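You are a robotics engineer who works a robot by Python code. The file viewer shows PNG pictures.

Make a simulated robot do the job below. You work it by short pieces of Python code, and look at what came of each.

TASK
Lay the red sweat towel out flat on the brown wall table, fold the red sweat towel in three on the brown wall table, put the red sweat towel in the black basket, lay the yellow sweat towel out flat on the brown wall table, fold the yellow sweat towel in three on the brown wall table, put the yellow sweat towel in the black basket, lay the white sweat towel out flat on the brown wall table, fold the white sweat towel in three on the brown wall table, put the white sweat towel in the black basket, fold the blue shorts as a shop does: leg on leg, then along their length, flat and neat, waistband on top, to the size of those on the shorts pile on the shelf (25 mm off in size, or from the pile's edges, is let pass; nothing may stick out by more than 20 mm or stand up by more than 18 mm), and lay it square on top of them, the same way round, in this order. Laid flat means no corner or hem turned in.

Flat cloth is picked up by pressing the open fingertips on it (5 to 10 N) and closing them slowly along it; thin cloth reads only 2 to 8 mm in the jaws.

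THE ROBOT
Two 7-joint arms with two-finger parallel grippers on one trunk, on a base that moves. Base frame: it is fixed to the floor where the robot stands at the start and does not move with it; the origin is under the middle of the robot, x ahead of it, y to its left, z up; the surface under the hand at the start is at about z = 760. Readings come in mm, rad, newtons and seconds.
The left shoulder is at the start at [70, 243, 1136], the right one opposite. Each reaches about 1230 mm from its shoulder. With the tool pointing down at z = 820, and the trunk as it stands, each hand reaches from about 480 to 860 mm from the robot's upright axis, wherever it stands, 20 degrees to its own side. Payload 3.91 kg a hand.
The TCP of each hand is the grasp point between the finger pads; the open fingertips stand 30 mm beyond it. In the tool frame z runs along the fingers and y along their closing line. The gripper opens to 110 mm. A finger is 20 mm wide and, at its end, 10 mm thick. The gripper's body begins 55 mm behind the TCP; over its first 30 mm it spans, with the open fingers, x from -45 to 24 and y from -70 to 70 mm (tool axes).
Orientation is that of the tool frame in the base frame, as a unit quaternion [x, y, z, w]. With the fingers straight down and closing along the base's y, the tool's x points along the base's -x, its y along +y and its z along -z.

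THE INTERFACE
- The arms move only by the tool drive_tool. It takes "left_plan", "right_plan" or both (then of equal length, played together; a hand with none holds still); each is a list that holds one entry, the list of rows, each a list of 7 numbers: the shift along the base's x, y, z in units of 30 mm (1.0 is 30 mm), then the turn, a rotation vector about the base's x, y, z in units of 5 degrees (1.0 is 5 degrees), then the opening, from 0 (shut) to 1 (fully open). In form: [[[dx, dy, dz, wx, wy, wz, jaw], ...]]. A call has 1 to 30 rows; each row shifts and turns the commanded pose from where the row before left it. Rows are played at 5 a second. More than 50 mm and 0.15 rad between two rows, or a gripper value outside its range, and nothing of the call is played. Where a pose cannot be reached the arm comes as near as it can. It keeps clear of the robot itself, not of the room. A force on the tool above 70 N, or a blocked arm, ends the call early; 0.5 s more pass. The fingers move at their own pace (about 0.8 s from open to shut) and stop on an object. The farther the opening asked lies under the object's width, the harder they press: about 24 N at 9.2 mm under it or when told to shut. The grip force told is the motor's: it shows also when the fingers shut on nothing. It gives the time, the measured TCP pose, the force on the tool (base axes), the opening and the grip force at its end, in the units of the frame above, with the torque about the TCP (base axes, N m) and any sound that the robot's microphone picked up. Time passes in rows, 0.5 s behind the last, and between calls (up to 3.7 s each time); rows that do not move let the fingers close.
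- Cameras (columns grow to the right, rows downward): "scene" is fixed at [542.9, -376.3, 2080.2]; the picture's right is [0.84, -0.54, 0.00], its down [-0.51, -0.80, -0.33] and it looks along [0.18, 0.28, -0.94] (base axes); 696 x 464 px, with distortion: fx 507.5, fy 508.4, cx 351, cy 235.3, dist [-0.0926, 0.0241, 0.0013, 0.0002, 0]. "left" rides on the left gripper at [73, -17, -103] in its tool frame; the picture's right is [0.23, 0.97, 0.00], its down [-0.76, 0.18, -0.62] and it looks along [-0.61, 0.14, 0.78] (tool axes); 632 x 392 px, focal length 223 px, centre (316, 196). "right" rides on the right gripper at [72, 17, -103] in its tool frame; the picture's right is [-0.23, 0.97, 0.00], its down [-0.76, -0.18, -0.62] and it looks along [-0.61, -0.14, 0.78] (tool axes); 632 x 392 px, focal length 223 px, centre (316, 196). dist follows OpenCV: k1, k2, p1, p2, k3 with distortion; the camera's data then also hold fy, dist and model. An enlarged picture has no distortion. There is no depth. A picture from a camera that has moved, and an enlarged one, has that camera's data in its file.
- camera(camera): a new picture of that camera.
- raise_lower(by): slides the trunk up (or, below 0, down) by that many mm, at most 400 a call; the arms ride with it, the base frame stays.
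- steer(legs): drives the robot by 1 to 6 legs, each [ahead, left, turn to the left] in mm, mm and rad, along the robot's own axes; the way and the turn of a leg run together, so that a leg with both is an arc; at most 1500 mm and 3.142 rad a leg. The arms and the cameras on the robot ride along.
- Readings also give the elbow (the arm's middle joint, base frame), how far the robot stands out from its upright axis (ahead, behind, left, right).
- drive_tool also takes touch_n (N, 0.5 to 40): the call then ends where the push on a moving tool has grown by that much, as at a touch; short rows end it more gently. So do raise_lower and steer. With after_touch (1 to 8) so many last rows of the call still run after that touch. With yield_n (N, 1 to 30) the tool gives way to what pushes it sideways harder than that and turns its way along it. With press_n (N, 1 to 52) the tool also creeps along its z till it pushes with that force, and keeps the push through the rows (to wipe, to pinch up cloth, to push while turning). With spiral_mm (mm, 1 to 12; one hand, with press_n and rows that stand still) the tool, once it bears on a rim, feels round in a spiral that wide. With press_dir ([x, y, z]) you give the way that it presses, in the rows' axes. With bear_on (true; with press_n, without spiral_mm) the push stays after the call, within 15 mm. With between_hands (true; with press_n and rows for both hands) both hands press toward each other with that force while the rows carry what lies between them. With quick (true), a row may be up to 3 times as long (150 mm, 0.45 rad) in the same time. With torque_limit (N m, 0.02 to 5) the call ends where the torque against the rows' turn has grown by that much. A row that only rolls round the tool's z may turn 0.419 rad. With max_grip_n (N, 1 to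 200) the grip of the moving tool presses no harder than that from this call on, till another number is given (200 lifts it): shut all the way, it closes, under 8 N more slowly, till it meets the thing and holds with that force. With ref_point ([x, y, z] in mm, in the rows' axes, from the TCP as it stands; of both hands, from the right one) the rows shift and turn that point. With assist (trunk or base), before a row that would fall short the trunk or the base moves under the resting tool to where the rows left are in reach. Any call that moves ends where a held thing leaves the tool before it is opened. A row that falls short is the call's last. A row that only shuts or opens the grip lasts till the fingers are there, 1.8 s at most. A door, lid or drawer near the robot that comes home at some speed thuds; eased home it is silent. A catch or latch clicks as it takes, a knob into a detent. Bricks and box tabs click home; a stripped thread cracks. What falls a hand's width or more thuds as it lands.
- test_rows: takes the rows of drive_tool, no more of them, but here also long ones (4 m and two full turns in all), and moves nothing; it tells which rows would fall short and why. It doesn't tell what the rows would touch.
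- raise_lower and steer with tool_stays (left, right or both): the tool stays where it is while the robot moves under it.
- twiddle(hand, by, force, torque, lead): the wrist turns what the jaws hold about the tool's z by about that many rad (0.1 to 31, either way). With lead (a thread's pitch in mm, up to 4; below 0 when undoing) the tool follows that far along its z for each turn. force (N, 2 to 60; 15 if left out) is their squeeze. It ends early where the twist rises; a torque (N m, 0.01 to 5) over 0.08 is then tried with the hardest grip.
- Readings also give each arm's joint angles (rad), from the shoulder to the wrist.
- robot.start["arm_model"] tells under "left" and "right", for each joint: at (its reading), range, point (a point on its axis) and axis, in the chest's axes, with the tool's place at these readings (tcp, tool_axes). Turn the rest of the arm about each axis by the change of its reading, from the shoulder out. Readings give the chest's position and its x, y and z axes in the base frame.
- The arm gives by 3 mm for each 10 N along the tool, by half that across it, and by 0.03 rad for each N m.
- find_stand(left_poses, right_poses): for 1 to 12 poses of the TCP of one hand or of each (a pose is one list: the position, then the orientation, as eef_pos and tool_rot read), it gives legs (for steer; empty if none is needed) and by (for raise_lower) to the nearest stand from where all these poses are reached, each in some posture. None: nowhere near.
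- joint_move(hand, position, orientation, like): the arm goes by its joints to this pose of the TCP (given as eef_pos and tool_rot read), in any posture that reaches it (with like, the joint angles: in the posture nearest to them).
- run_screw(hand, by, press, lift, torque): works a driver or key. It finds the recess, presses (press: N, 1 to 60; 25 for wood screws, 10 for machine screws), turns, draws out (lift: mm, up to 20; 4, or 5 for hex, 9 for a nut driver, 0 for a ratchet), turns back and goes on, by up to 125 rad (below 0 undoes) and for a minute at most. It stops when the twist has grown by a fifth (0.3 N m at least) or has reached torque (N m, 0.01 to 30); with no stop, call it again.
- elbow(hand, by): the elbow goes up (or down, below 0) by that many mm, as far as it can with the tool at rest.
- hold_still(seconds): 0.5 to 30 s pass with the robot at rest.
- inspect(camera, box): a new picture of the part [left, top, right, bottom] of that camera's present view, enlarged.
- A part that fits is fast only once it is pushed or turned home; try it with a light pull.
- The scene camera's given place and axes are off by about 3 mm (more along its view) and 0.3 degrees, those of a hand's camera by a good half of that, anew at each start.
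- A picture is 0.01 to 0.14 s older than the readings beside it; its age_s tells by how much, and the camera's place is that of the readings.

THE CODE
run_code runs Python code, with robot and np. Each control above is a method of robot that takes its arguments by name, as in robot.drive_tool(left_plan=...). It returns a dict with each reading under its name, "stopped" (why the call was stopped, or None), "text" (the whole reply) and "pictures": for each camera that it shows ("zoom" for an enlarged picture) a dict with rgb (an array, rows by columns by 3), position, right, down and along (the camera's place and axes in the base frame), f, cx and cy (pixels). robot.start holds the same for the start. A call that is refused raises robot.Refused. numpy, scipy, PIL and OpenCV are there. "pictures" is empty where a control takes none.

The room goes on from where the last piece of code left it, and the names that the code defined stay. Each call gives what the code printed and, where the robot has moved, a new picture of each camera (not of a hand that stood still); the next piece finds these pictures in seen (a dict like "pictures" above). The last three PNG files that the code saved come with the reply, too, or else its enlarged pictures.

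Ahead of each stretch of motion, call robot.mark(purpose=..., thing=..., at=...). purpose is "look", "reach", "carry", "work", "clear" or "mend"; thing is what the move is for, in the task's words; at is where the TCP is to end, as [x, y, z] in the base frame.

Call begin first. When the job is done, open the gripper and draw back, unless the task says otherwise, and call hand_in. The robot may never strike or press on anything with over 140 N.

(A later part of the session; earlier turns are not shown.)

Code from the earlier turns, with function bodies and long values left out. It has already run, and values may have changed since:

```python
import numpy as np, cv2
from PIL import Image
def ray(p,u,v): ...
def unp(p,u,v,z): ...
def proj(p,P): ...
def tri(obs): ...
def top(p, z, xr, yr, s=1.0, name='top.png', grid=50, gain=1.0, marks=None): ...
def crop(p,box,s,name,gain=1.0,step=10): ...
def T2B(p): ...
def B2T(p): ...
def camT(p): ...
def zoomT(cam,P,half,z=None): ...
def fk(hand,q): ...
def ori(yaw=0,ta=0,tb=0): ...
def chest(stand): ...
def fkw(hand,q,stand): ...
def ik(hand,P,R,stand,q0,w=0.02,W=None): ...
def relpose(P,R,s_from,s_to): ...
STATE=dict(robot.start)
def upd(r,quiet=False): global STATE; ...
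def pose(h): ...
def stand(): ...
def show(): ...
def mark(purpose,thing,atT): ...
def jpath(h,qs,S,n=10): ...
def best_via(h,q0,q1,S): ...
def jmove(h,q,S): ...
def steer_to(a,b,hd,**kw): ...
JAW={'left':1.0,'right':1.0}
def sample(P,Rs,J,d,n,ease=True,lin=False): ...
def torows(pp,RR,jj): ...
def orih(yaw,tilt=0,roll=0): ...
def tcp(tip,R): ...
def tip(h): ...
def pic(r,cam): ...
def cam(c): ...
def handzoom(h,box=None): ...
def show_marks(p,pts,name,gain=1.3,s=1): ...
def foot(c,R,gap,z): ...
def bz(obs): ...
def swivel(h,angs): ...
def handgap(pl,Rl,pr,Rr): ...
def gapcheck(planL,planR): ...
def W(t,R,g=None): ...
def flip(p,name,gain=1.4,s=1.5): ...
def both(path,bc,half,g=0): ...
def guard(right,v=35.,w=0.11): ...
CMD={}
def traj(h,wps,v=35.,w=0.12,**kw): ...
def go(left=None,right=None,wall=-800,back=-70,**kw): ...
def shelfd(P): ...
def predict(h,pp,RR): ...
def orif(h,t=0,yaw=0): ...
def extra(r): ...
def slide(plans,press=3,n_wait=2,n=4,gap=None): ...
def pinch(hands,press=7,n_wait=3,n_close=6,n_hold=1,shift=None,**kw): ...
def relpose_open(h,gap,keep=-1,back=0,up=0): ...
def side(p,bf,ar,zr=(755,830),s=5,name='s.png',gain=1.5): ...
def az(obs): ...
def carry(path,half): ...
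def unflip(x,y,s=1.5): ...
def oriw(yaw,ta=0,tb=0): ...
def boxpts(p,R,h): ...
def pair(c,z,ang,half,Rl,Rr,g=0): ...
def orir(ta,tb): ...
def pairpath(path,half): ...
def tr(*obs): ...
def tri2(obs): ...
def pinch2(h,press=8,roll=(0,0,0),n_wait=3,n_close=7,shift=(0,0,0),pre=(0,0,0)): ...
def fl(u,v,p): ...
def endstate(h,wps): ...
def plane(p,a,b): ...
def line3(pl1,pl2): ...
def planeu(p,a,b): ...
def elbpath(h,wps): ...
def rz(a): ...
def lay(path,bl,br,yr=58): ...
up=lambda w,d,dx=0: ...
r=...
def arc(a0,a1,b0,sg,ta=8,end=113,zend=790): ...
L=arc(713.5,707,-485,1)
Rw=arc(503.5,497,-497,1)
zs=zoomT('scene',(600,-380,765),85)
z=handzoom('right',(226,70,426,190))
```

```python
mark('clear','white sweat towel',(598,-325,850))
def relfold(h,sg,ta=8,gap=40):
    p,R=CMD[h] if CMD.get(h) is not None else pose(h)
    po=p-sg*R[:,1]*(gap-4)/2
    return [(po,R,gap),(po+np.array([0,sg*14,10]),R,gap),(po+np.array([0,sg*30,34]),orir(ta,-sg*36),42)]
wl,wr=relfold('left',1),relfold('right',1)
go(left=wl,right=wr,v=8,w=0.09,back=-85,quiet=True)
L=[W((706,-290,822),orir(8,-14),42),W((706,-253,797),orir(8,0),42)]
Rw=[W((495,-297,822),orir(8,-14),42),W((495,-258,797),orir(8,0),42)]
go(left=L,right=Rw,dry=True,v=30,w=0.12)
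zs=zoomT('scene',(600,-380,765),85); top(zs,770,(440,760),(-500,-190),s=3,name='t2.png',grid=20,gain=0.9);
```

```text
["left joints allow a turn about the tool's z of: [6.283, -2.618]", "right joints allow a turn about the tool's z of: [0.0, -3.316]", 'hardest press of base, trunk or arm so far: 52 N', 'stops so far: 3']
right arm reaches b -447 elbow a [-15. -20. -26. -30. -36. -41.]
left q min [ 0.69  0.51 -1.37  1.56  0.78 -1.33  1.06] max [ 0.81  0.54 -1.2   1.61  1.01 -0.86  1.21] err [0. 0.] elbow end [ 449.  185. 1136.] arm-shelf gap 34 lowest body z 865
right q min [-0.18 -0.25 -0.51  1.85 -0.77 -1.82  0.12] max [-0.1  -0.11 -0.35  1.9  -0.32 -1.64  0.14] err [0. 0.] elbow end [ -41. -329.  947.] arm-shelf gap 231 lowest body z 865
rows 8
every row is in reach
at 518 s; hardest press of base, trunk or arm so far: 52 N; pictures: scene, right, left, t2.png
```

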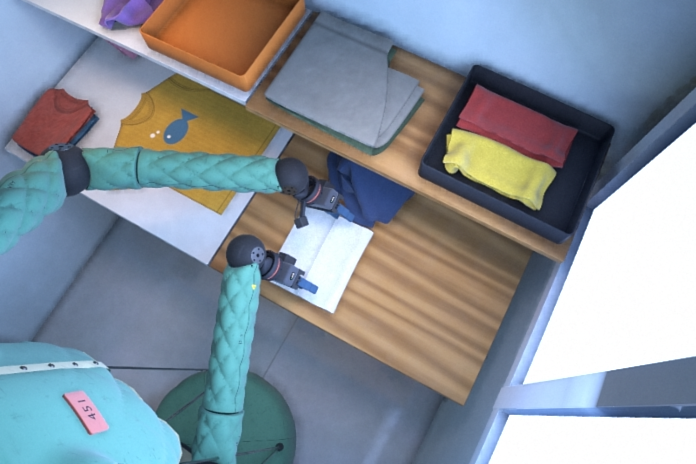

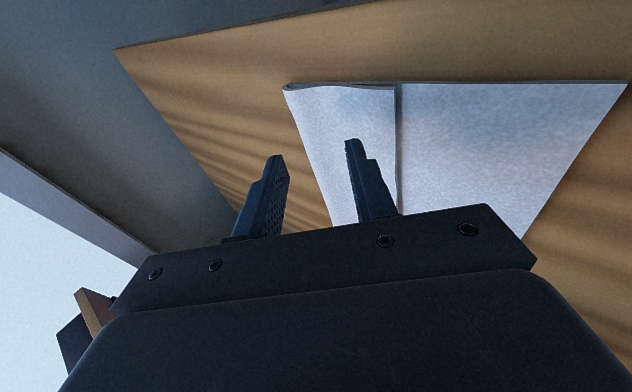

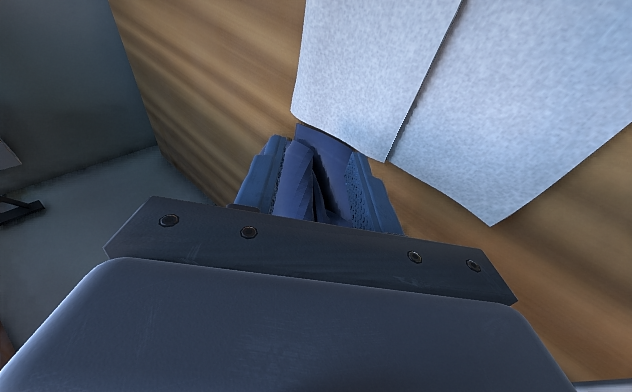

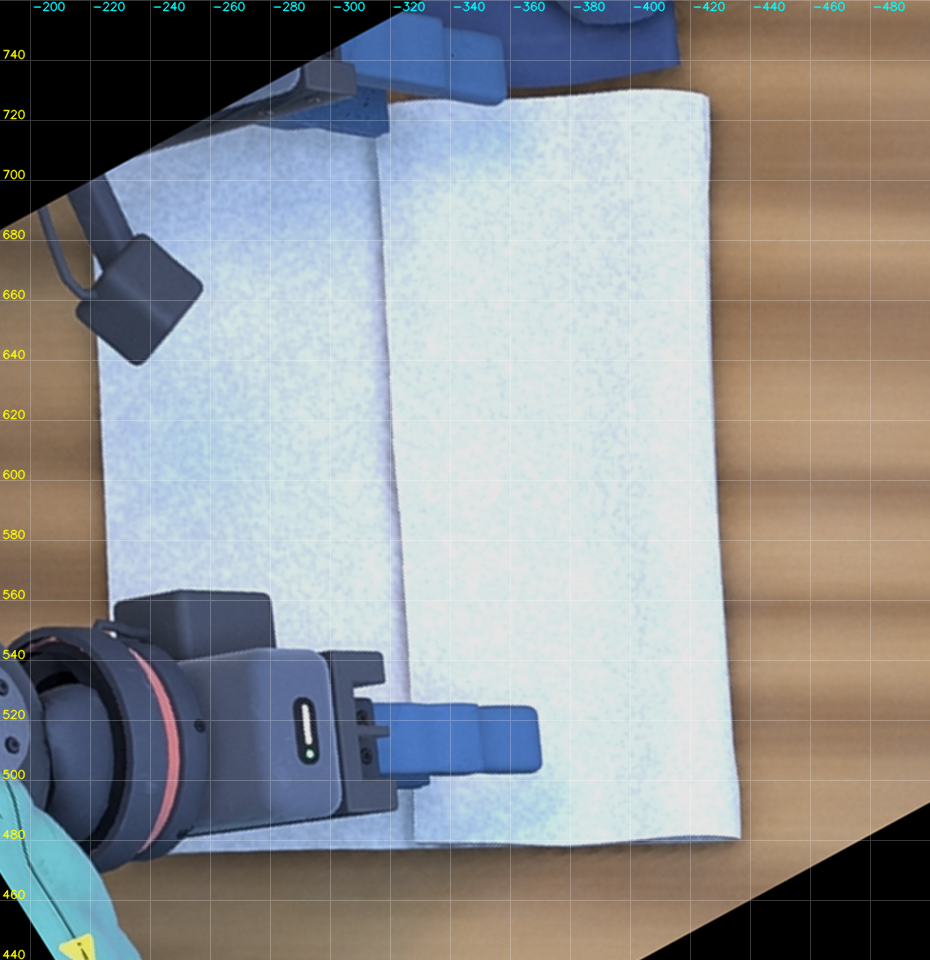

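```python
mark('reach','white sweat towel',(596,-255,826))
go(left=L,right=Rw,v=30,w=0.12,tail=1)
pl=handzoom('left',(166,20,466,206)); pr=handzoom('right',(166,20,466,206))
top(pl,765,(660,760),(-320,-200),s=5,name='t1.png',grid=10,gain=1.0); top(pr,765,(450,550),(-340,-200),s=5,name='t2.png',grid=10,gain=1.0);
```

```text
t 519.6 stopped None stand [ -41.9 -231.6   -7.5 1466.1]
  l tcp [ 701.  -252.5  824.5] z [ 0.14 -0.01 -0.99] y [ 0.    1.   -0.01] gap 43.1 g 0.1 F [0.6 0.5 0.9] elb [ 448.  187. 1138.] q [ 0.82  0.52 -1.37  1.58  0.77 -1.32  1.21]
  r tcp [ 490.3 -257.3  823.8] z [ 0.14 -0.   -0.99] y [-0.  1. -0.] gap 40.6 g 0.0 F [0.1 0.  0.5] elb [ -20. -403.  930.] q [-0.11 -0.11 -0.47  1.87 -0.2  -1.68  0.28]
["left joints allow a turn about the tool's z of: [4.538, -2.443]", "right joints allow a turn about the tool's z of: [0.0, -5.061]", 'hardest press of base, trunk or arm so far: 52 N', 'stops so far: 3']
at 520 s; hardest press of base, trunk or arm so far: 52 N; pictures: scene, right, left, t1.png, t2.png
```

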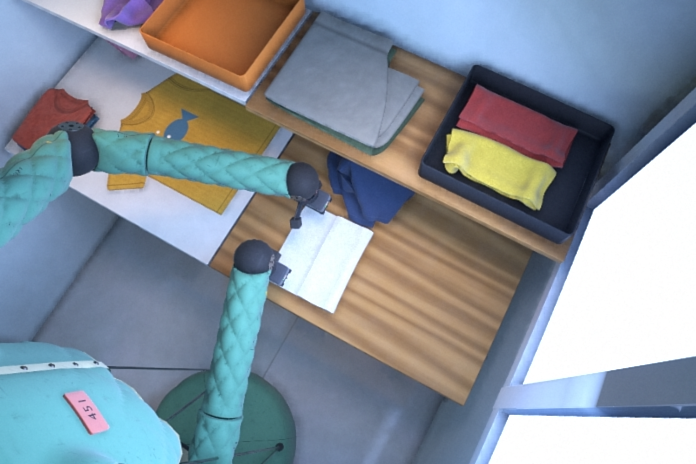

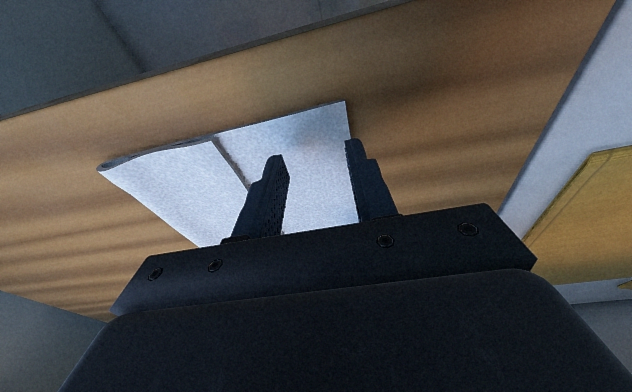

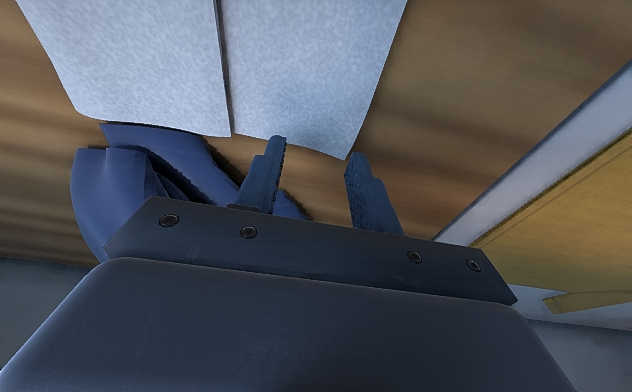

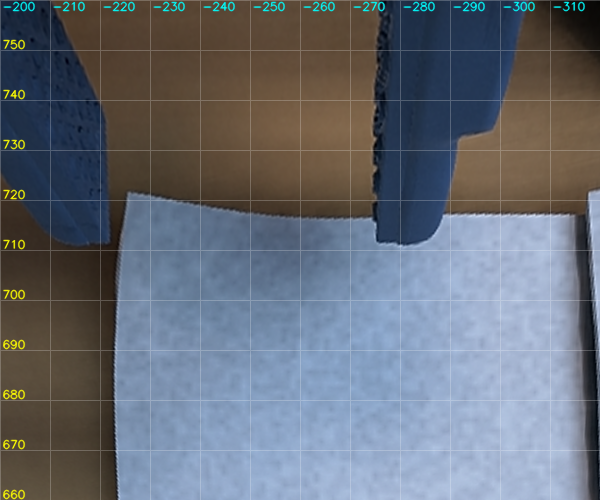

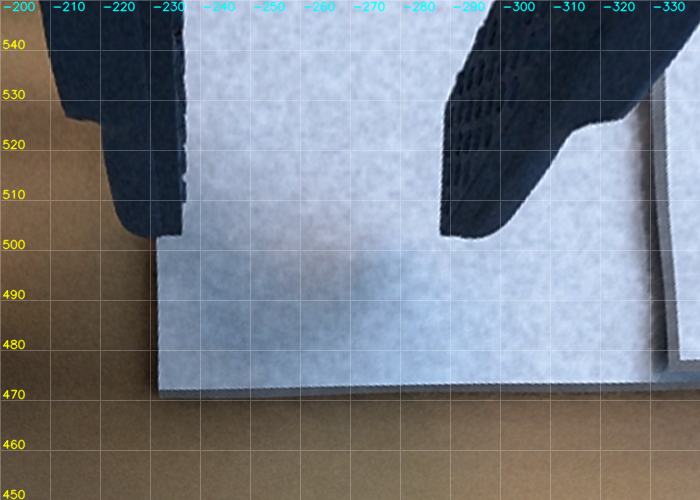

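```python
def pinch(hands,press=7,n_wait=3,n_close=6,n_hold=2,shift=None,last=13,**kw):
    if isinstance(hands,str): hands=[hands]
    plans={}
    for h in hands:
        j=JAW[h]; S=np.zeros(3) if shift is None else T2B(shift[h] if isinstance(shift,dict) else shift)/30
        js=np.r_[np.linspace(j,last/110,n_close)[1:],0]; eff=np.r_[j,np.maximum(js,7/110)]; w=-np.diff(eff)/(eff[0]-eff[-1])
        plans[h+'_plan']=[[[0,0,0,0,0,0,float(j)]]*n_wait+[[*(S*k).tolist(),0,0,0,float(x)] for x,k in zip(js,w)]+[[0,0,0,0,0,0,0]]*n_hold]
    r=robot.drive_tool(**plans,press_n=press,press_dir=[0,0,-1],**kw); upd(r,True); extra(r)
    for h in hands: JAW[h]=0; CMD[h]=None; print(h,'tip',tip(h).round(1),'gap',STATE[h+'_finger_gap'],'grip',STATE[h+'_grasp_force'],'F',B2T(STATE[h+'_ft_force']).round(1))
    return r
R=orir(8,0)
go(left=[W((701,-253.5,778),R,42),W((701,-253.5,768),R,42)],right=[W((490,-261.5,778),R,42),W((490,-261.5,768),R,42)],v=10,quiet=True)
pinch(['left','right'],press=8,shift=(0,-14,0),n_close=6)
for h in ('left','right'):
    z=handzoom(h); Image.fromarray(np.clip(z['rgb']*1.2,0,255).astype(np.uint8)).save('z%s.png'%h)
```

```text
["left joints allow a turn about the tool's z of: [4.538, -2.618]", "right joints allow a turn about the tool's z of: [0.0, -5.061]", 'hardest press of base, trunk or arm so far: 52 N', 'stops so far: 3']
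left tip [ 700.3 -267.3  764.9] gap 4.5 grip 24.3 F [0.9 1.4 7.3]
right tip [ 489.8 -274.7  764.3] gap 4.5 grip 23.9 F [-0.1  1.7  7.8]
at 525 s; hardest press of base, trunk or arm so far: 52 N; pictures: scene, right, left, zleft.png, zright.png
```

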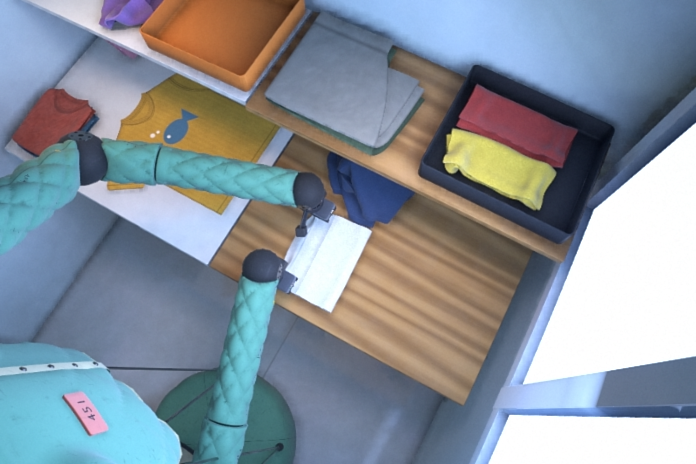

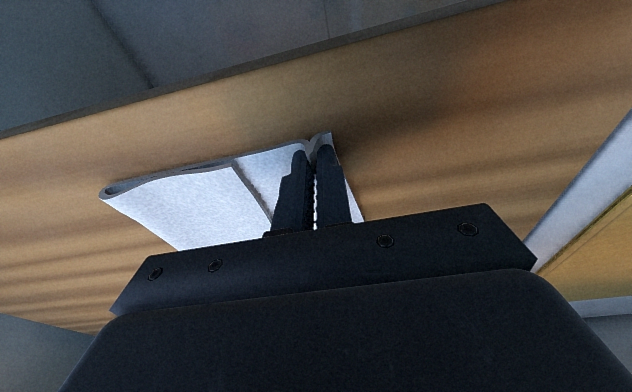

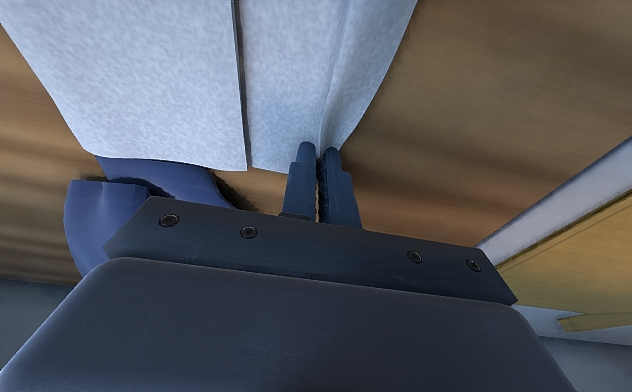

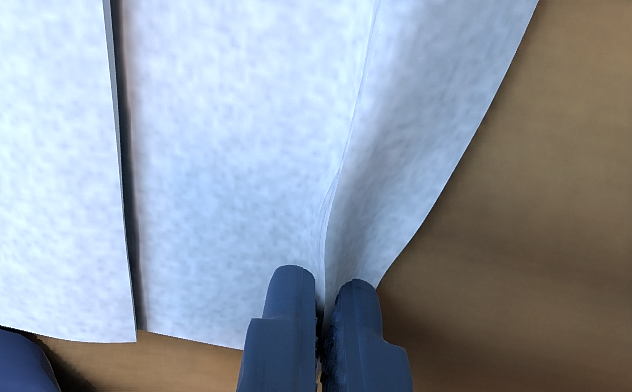

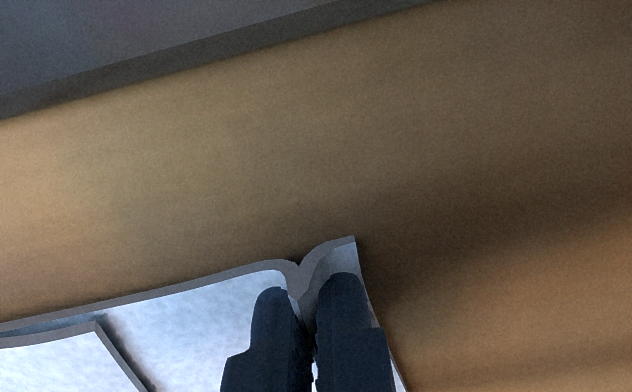

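```python
def arc2(a0,a1,b0,sg,end,ta=8,zend=793):
    H=end/2
    P=[(2,771,0),(0.26*H,787,9),(0.6*H,801,16),(H,811,24),(1.6*H,806,38),(end,zend,47)]
    return [W((a0+(a1-a0)*d/end,b0+sg*d,z),orir(ta,-sg*r),0) for d,z,r in P]
L=arc2(700.3,704,-267.3,-1,91); Rw=arc2(490,494,-274.7,-1,98)
go(left=L,right=Rw,dry=True,v=15,w=0.09)
mark('work','white sweat towel',(595,-388,813))
go(left=L,right=Rw,v=15,w=0.09,tail=1,back=-85)
zs=zoomT('scene',(600,-380,765),85); top(zs,775,(440,760),(-500,-240),s=3,name='t2.png',grid=20,gain=0.9)
z=handzoom('right',(226,70,426,190)); Image.fromarray(np.clip(z['rgb']*1.4,0,255).astype(np.uint8)).save('z.png')
```

```text
right arm reaches b -584 elbow a [-37. -42. -45. -47. -48. -46. -42.]
left q min [ 0.79 -0.   -1.65  1.    0.66 -1.93  1.2 ] max [ 0.94  0.47 -1.38  1.52  0.75 -1.3   1.27] err [0. 0.] elbow end [ 488.  -95. 1146.] arm-shelf gap 52 lowest body z 803
right q min [-0.16 -0.08 -0.44  1.84 -0.17 -1.65 -0.05] max [-0.13 -0.07  0.05  1.96  0.77 -1.63  0.27] err [0. 0.] elbow end [ -42. -439.  927.] arm-shelf gap 239 lowest body z 803
rows 13
every row is in reach
t 530.3 stopped None stand [ -41.9 -231.6   -7.5 1466.6]
  l tcp [ 699.5 -380.7  810.1] z [ 0.14  0.72 -0.67] y [-0.    0.68  0.73] gap 4.2 g 24.0 F [ 0.3 -0.7  1.5] elb [ 488.  -88. 1146.] q [ 0.94  0.02 -1.64  1.02  0.64 -1.93  1.21]
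  r tcp [ 489.5 -395.8  810.2] z [ 0.14  0.72 -0.68] y [-0.    0.69  0.73] gap 4.2 g 23.9 F [ 0.3 -0.1  0.5] elb [ -44. -443.  927.] q [-0.15 -0.07  0.03  1.84  0.76 -1.63 -0.05]
["left joints allow a turn about the tool's z of: [4.363, -2.269]", "right joints allow a turn about the tool's z of: [0.175, -3.316]", 'hardest press of base, trunk or arm so far: 52 N', 'stops so far: 3']
at 530 s; hardest press of base, trunk or arm so far: 52 N; pictures: scene, right, left, t2.png, z.png
```

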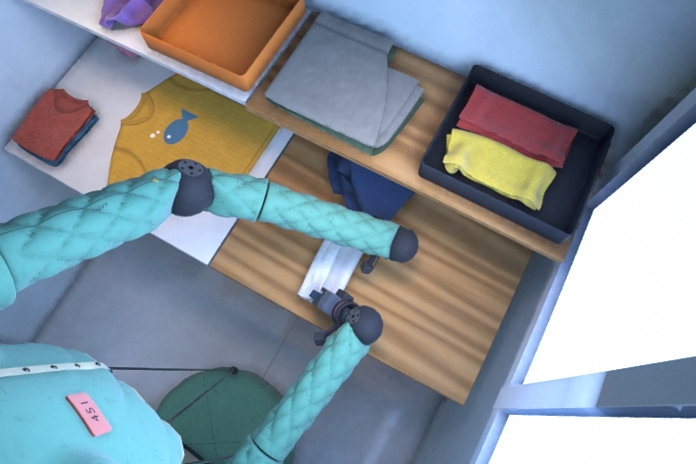

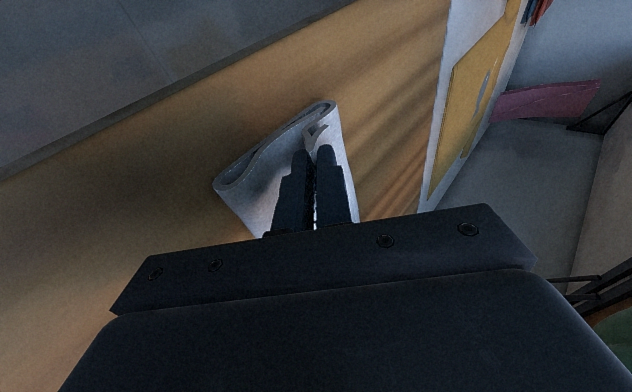

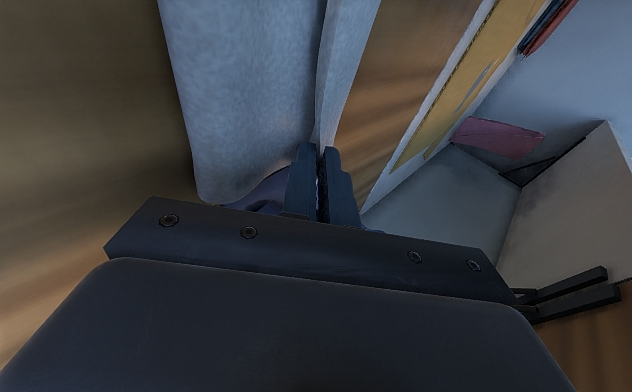

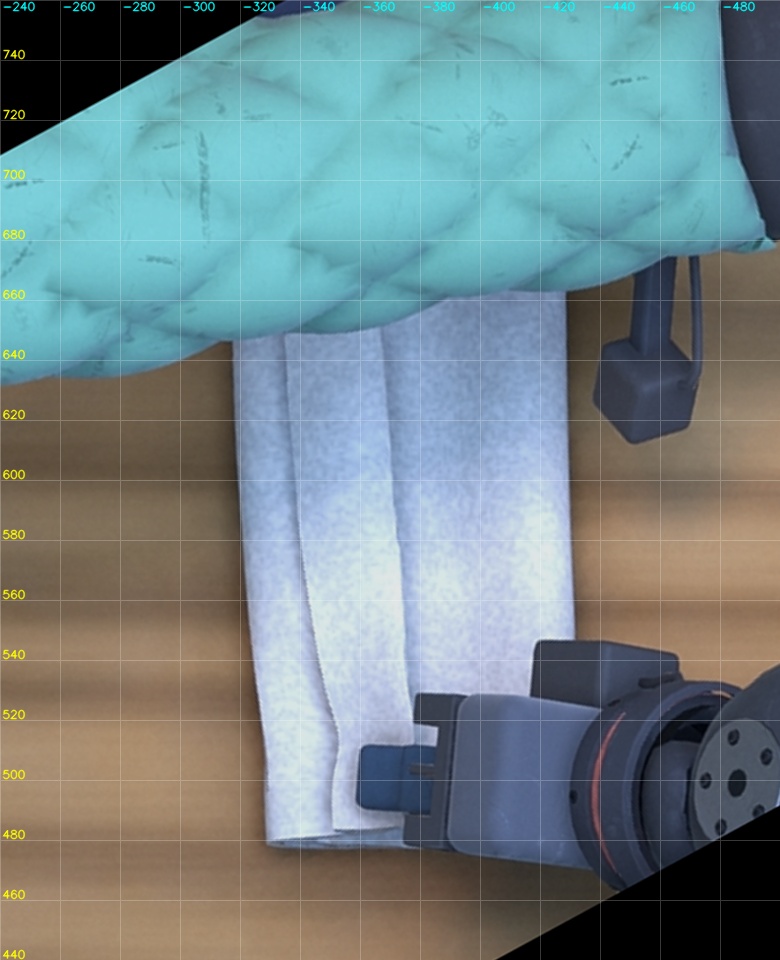

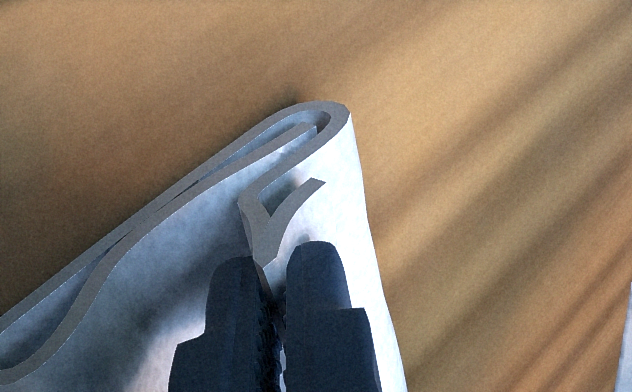

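```python
mark('clear','white sweat towel',(595,-405,860))
wl,wr=relfold('left',-1),relfold('right',-1)
go(left=wl,right=wr,v=8,w=0.09,back=-85,tail=1)
zs=zoomT('scene',(600,-380,765),85); top(zs,775,(440,760),(-500,-240),s=3,name='t2.png',grid=20,gain=0.9)
pl=cam('left'); top(pl,775,(600,760),(-480,-260),s=4,name='t1.png',grid=20,gain=1.3);
```

```text
t 532.8 stopped None stand [ -41.9 -231.6   -7.5 1465.7]
  l tcp [ 700.8 -397.6  857.7] z [ 0.14  0.58 -0.8 ] y [0.   0.81 0.59] gap 40.3 g 0.1 F [ 0.1 -0.2  1.3] elb [ 502.  -50. 1157.] q [ 0.96  0.09 -1.54  1.2   0.69 -1.89  1.24]
  r tcp [ 489.4 -412.6  857.1] z [ 0.14  0.58 -0.8 ] y [-0.    0.81  0.59] gap 40.6 g 0.0 F [-0.  -0.1  0.5] elb [ -41. -463.  925.] q [-0.14 -0.03 -0.02  1.97  0.61 -1.69  0.05]
["left joints allow a turn about the tool's z of: [4.363, -2.269]", "right joints allow a turn about the tool's z of: [0.349, -3.665]", 'hardest press of base, trunk or arm so far: 52 N', 'stops so far: 3']
at 533 s; hardest press of base, trunk or arm so far: 52 N; pictures: scene, right, left, t2.png, t1.png
```

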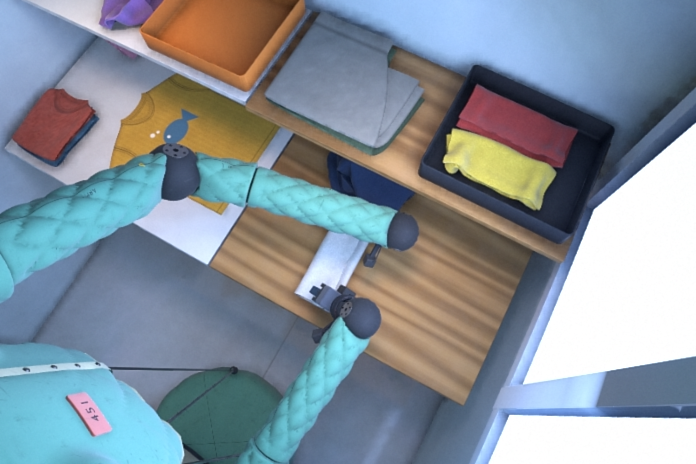

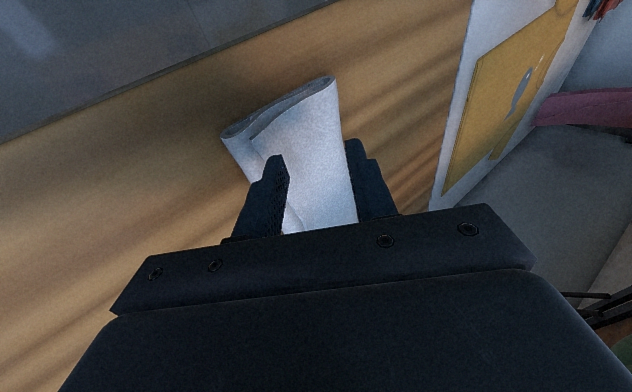

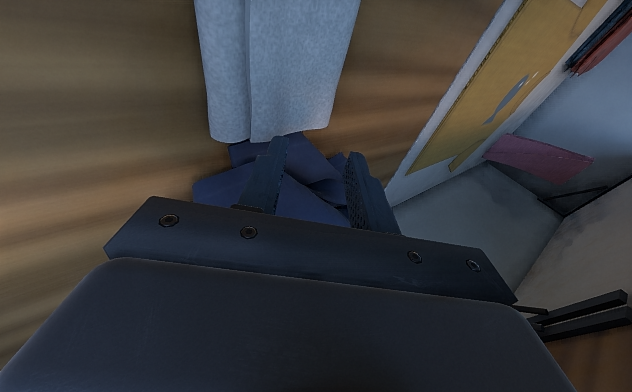

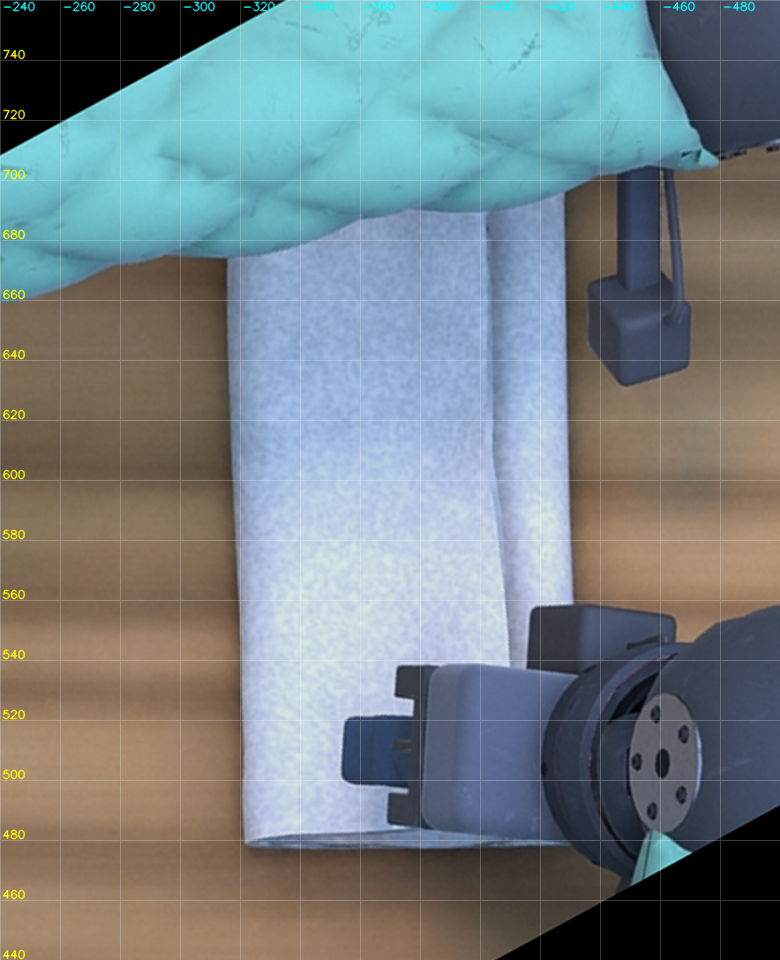

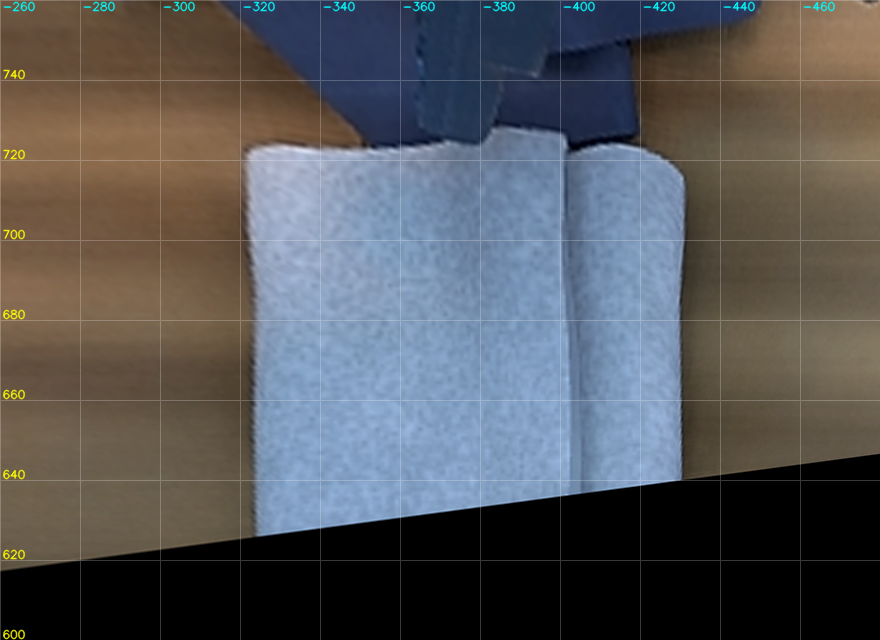

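```python
Rl=orif('left',0); Rr=orif('right',0)
L=[W((700,-378,826),ori(-15,8,10),48),W((686,-373,806),ori(-70,3,0),54),W((682,-372,793),Rl,54),W((682,-372,778),Rl,54)]
Rw=[W((497,-388,826),ori(-15,7,10),48),W((508,-379,806),ori(-70,3,0),54),W((511,-378,793),Rr,54),W((511,-378,778),Rr,54)]
go(left=L,right=Rw,dry=True,v=25,w=0.13); gapcheck(L,Rw)
```

```text
right arm reaches b -551 elbow a [-40. -39. -36. -31. -29. -28. -26. -22. -18. -14.  -8.  -2.   5.  13.
  19.  20.]
left q min [ 0.91  0.09 -1.61  1.21  0.7  -1.86 -0.3 ] max [ 1.    0.35 -1.45  1.46  1.06 -1.25  1.23] err [0. 0.] elbow end [ 513.   80. 1177.] arm-shelf gap 35 lowest body z 863
right q min [-0.14 -0.39 -0.2   1.81 -0.4  -1.75  0.08] max [-0.08 -0.02 -0.02  2.01  0.57 -1.71  1.37] err [0. 0.] elbow end [  20. -276.  964.] arm-shelf gap 191 lowest body z 863
rows 17
every row is in reach
hand gaps [27, 24, 20, 15, 13, 29, 18, 31, 45, 43, 40, 46, 48, 48, 47]
at 533 s; hardest press of base, trunk or arm so far: 52 N; pictures: scene
```

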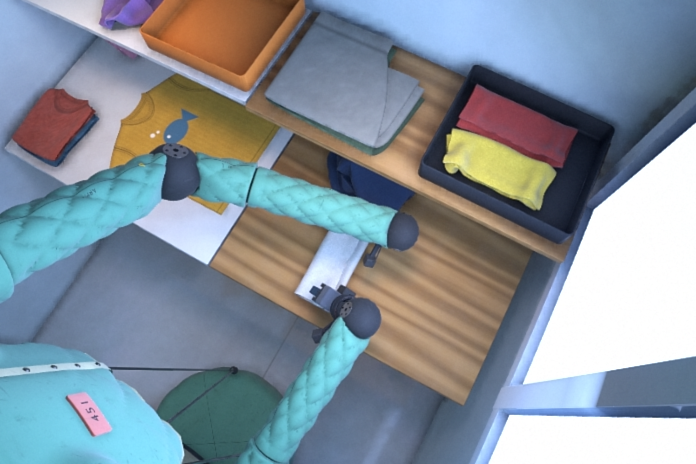

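```python
L[0]=W((703,-378,826),ori(-15,8,10),48); Rw[0]=W((491,-388,826),ori(-15,7,10),48); Rw[1]=W((503,-379,806),ori(-70,3,0),54)
mark('reach','white sweat towel',(596,-375,808))
go(left=L,right=Rw,v=25,w=0.13,tail=1)
pl=handzoom('left',(166,20,466,206)); pr=handzoom('right',(166,20,466,206))
top(pl,775,(640,760),(-450,-300),s=4,name='t1.png',grid=10,gain=1.2); top(pr,775,(440,560),(-450,-300),s=4,name='t2.png',grid=10,gain=1.2);
```

```text
t 537.3 stopped None stand [ -41.9 -231.6   -7.5 1466.3]
  l tcp [ 682.5 -371.5  804.9] z [ 0. -0. -1.] y [ 1. -0.  0.] gap 53.2 g 0.0 F [0.6 0.3 1.7] elb [ 513.   73. 1179.] q [ 1.    0.32 -1.63  1.39  1.04 -1.24 -0.26]
  r tcp [ 511.4 -378.2  805.5] z [-0. -0. -1.] y [ 1.  0. -0.] gap 53.5 g 0.0 F [-0.1  0.   0.8] elb [   5. -416.  928.] q [-0.07 -0.11 -0.24  1.84 -0.13 -1.78  1.64]
["left joints allow a turn about the tool's z of: [2.793, -3.84]", "right joints allow a turn about the tool's z of: [0.0, -6.109]", 'hardest press of base, trunk or arm so far: 52 N', 'stops so far: 3']
at 537 s; hardest press of base, trunk or arm so far: 52 N; pictures: scene, right, left, t1.png, t2.png
```

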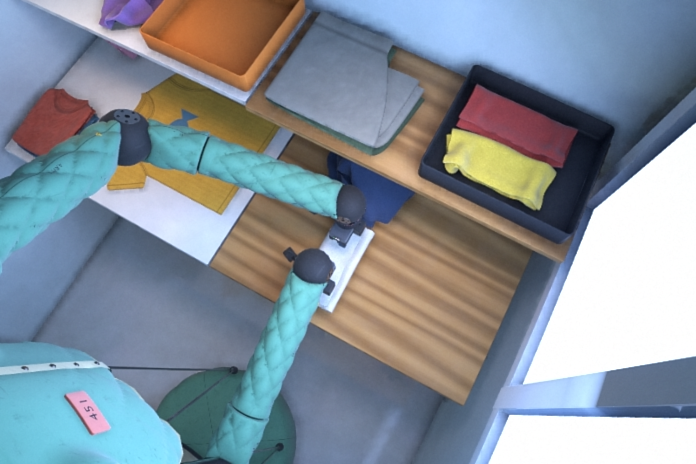

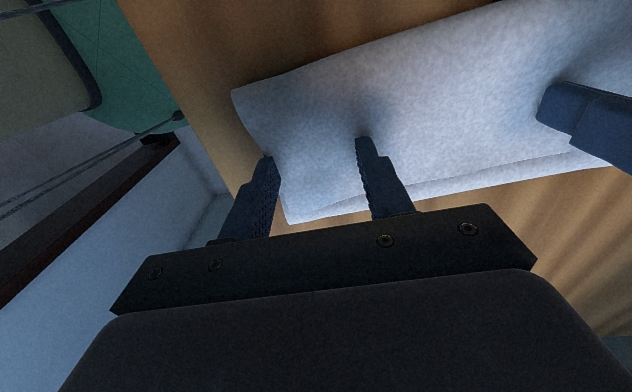

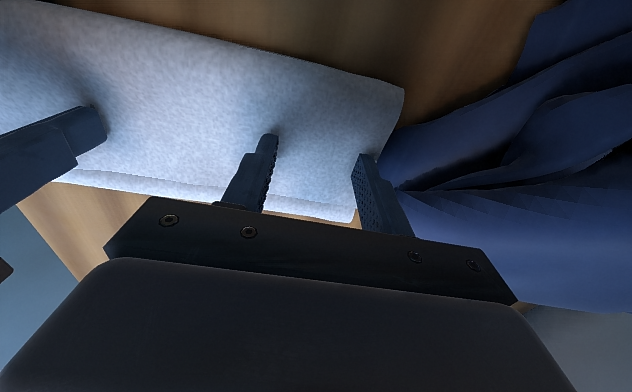

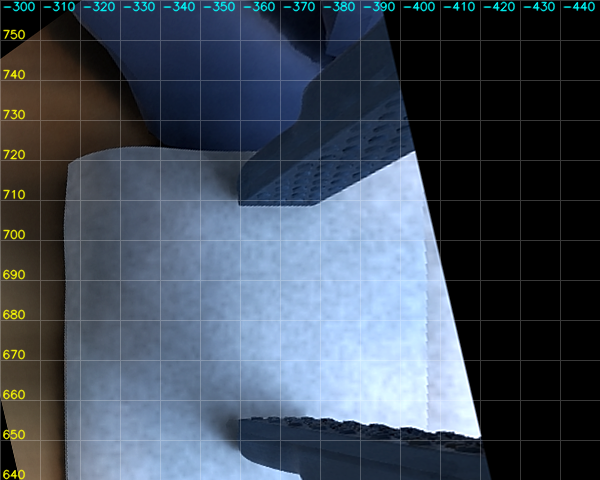

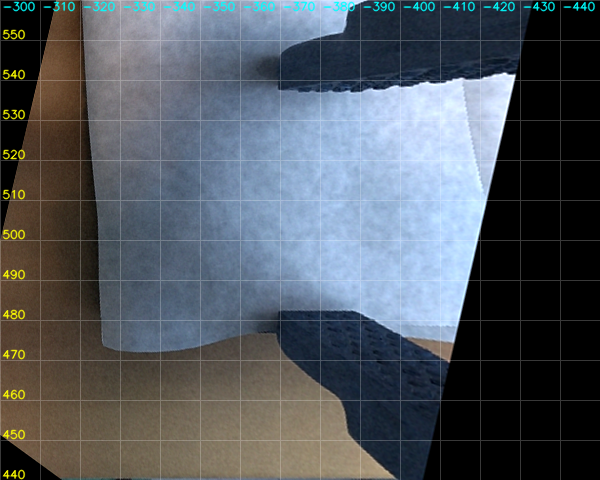

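```python
go(left=[W((684,-372,777),Rl,54)],right=[W((515,-378,778),Rr,54)],n=1,ease=False,quiet=True)
pinch(['left','right'],press=9,shift={'left':(-14,0,0),'right':(14,0,0)},n_close=6,last=18)
for h in ('left','right'):
    z=handzoom(h,(166,20,466,206)); Image.fromarray(np.clip(z['rgb']*1.3,0,255).astype(np.uint8)).save('z%s.png'%h)
```

```text
["left joints allow a turn about the tool's z of: [2.793, -3.84]", "right joints allow a turn about the tool's z of: [0.0, -6.109]", 'hardest press of base, trunk or arm so far: 52 N', 'stops so far: 3']
left tip [ 672.1 -372.   770.5] gap 14.3 grip 22.5 F [ 3.3  1.3 10.1]
right tip [ 528.7 -378.7  771.3] gap 13.4 grip 23.2 F [-1.4 -0.3  9.4]
at 541 s; hardest press of base, trunk or arm so far: 52 N; pictures: scene, right, left, zleft.png, zright.png
```

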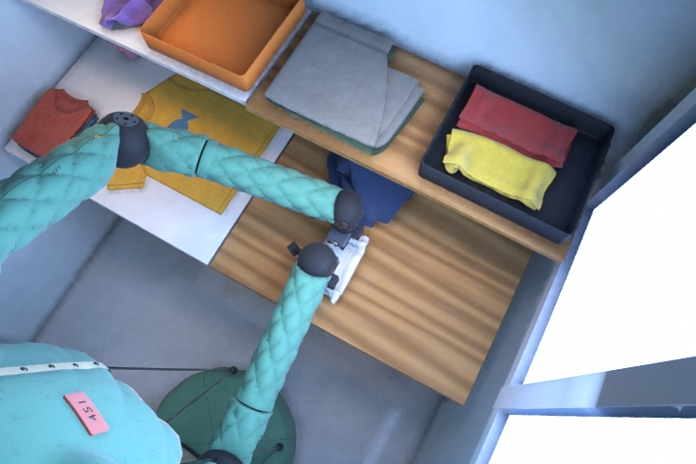

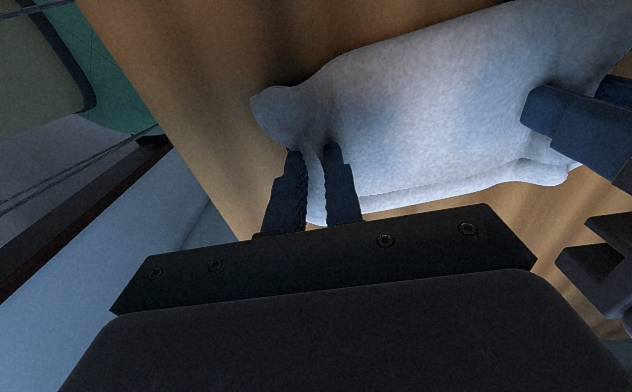

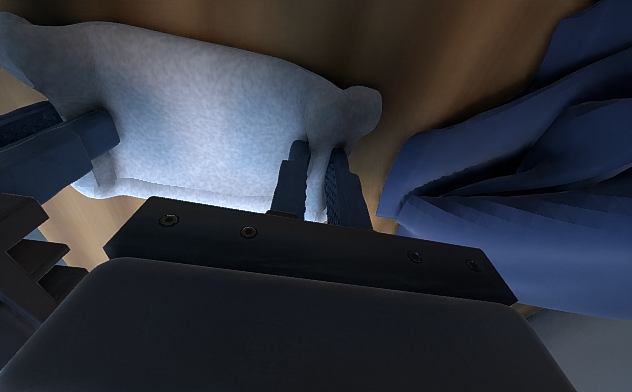

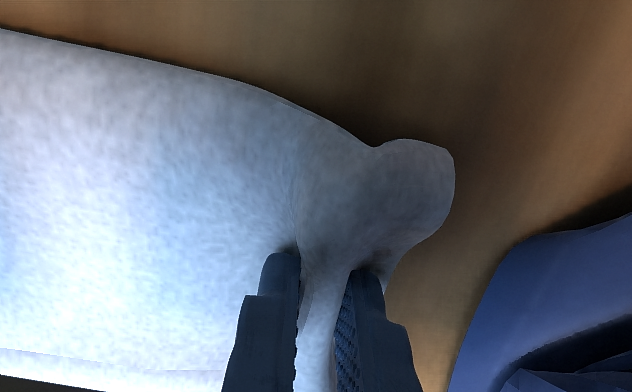

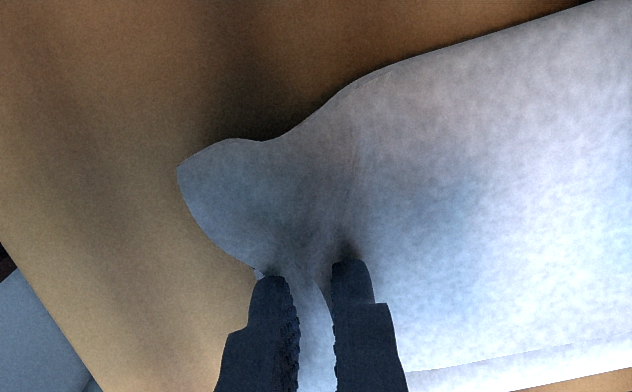

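```python
path=[(599,-376,800,2,0),(590,-380,850,24,5),(590,-392,910,59,16),(610,-420,970,90,28)]
L,Rw=pairpath(path,70.5)
go(left=L,right=Rw,dry=True,v=40,w=0.13)
mark('carry','white sweat towel',(596,-420,996))
go(left=L,right=Rw,v=40,w=0.13)
eb=B2T(STATE['right_elbow']); sw=swivel('right',[10,15,20,25]); print(sw)
r=robot.elbow(hand='right',by=-float(max(20,eb[2]-938))); upd(r,True); show()
path=[(636,-490,1070,90,37),(664,-560,1205,90,42),(800,-605,1250,90,38),(945,-634,1222,90,32),(970,-636,1190,90,29)]
L,Rw=pairpath(path,70.5)
go(left=L,right=Rw,dry=True,v=40,w=0.13)
```

```text
right arm reaches b -780 elbow a [39. 41. 43. 44. 46. 48. 52. 57. 62. 66. 68. 71. 75. 80. 85.]
left q min [ 0.79  0.34 -1.62  1.41  0.38 -1.68 -0.25] max [ 1.    0.54 -1.34  1.98  1.05 -1.26  1.48] err [0. 0.] elbow end [ 448.  147. 1117.] arm-shelf gap 38 lowest body z 872
right q min [-0.01 -0.13 -0.49  1.79 -0.14 -1.92  0.51] max [ 0.17  0.47 -0.24  2.11  0.29 -1.56  1.63] err [0. 0.] elbow end [  85. -725.  990.] arm-shelf gap 169 lowest body z 872
rows 16
every row is in reach
t 544.9 stopped None stand [ -41.9 -231.6   -7.5 1467.1]
  l tcp [ 594.3 -349.8  992.2] z [ 0.46 -0.01 -0.89] y [ 0.    1.   -0.01] gap 12.3 g 17.5 F [-0.   0.1  1.3] elb [ 451.  152. 1125.] q [ 0.81  0.45 -1.35  2.    0.39 -1.67  1.49]
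  r tcp [ 595.6 -490.8  993.6] z [ 0.47  0.   -0.88] y [-0.  1.  0.] gap 10.4 g 17.7 F [0.  0.1 0.2] elb [  86. -722.  989.] q [ 0.18  0.46 -0.48  2.12  0.29 -1.57  0.51]
["left joints allow a turn about the tool's z of: [5.411, -2.443]", "right joints allow a turn about the tool's z of: [1.745, -4.887]", 'hardest press of base, trunk or arm so far: 52 N', 'stops so far: 3']
[(10, array([  71., -653.,  958.])), (15, array([  64., -617.,  946.])), (20, array([  59., -581.,  937.])), (25, array([  56., -544.,  931.]))]
t 546.5 stopped None stand [ -41.9 -231.6   -7.5 1466.4]
  l tcp [ 594.6 -348.   992.5] z [ 0.46 -0.01 -0.89] y [ 0.    1.   -0.01] gap 12.3 g 17.7 F [0.  0.4 0.7] elb [ 451.  153. 1125.] q [ 0.81  0.46 -1.35  2.    0.39 -1.67  1.49]
  r tcp [ 595.5 -489.7  993.5] z [ 0.47  0.   -0.88] y [-0.  1.  0.] gap 10.4 g 18.1 F [-0.1  0.   0.2] elb [  60. -603.  941.] q [ 0.08  0.22 -0.28  2.12  0.15 -1.63  0.24]
right arm reaches b -781 elbow a [ 64.  73.  83.  98. 119. 141. 160. 179. 210. 244. 276. 301. 325. 348.
 369. 388. 400.]
left q min [ 0.82 -0.12 -1.36  0.88  0.33 -1.91  1.01] max [ 1.27  0.42 -1.12  1.98  0.6  -1.45  1.5 ] err [0. 0.] elbow end [ 559. -162. 1323.] arm-shelf gap 159 lowest body z 1040
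right q min [ 0.08  0.24 -0.26  1.26  0.16 -1.78 -0.03] max [ 0.88  0.36 -0.03  2.22  0.43 -1.59  0.23] err [0. 0.] elbow end [ 400. -678. 1160.] arm-shelf gap 142 lowest body z 1040
rows 18
every row is in reach
at 547 s; hardest press of base, trunk or arm so far: 52 N; pictures: scene, right, left
```

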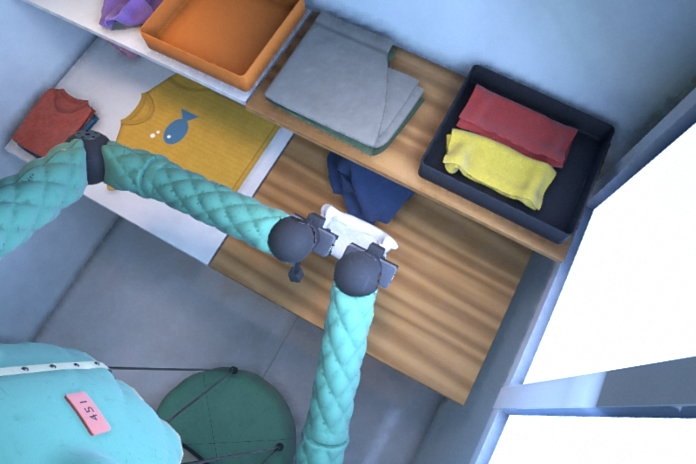

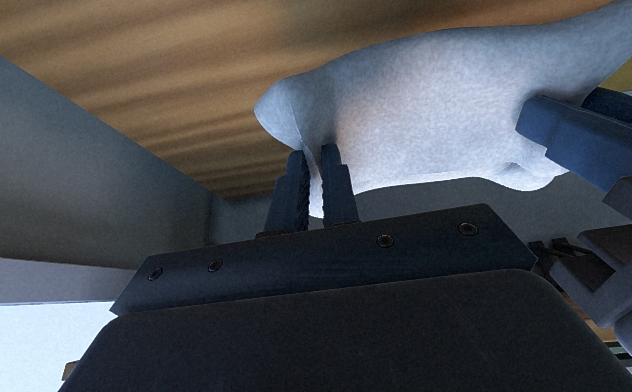

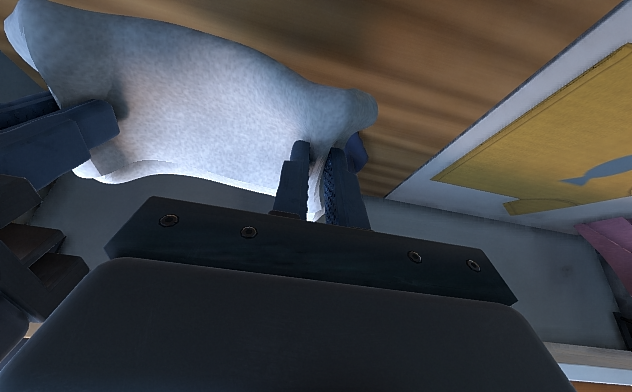

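```python
mark('carry','white sweat towel',(958,-636,1172))
go(left=L,right=Rw,v=38,w=0.13,tail=1)
zs=zoomT('scene',(920,-640,1130),110); top(zs,1150,(740,1060),(-840,-460),s=2,name='t3.png',grid=20,gain=1.0);
```

```text
t 551.8 stopped None stand [ -41.9 -231.6   -7.5 1466.4]
  l tcp [ 953.4 -564.9 1211.5] z [ 0.48 -0.01 -0.87] y [ 0.    1.   -0.01] gap 12.3 g 18.1 F [0.3 0.3 0.8] elb [ 562. -143. 1320.] q [ 1.26 -0.08 -1.12  0.97  0.6  -1.48  1.03]
  r tcp [ 955.2 -706.7 1213.6] z [ 0.48 -0.   -0.88] y [-0.  1. -0.] gap 10.4 g 17.4 F [ 0.  -0.1  0.1] elb [ 397. -681. 1160.] q [ 0.88  0.28 -0.19  1.31  0.39 -1.61 -0.01]
["left joints allow a turn about the tool's z of: [4.189, -2.269]", "right joints allow a turn about the tool's z of: [3.665, -3.316]", 'hardest press of base, trunk or arm so far: 52 N', 'stops so far: 3']
at 552 s; hardest press of base, trunk or arm so far: 52 N; pictures: scene, right, left, t3.png
```

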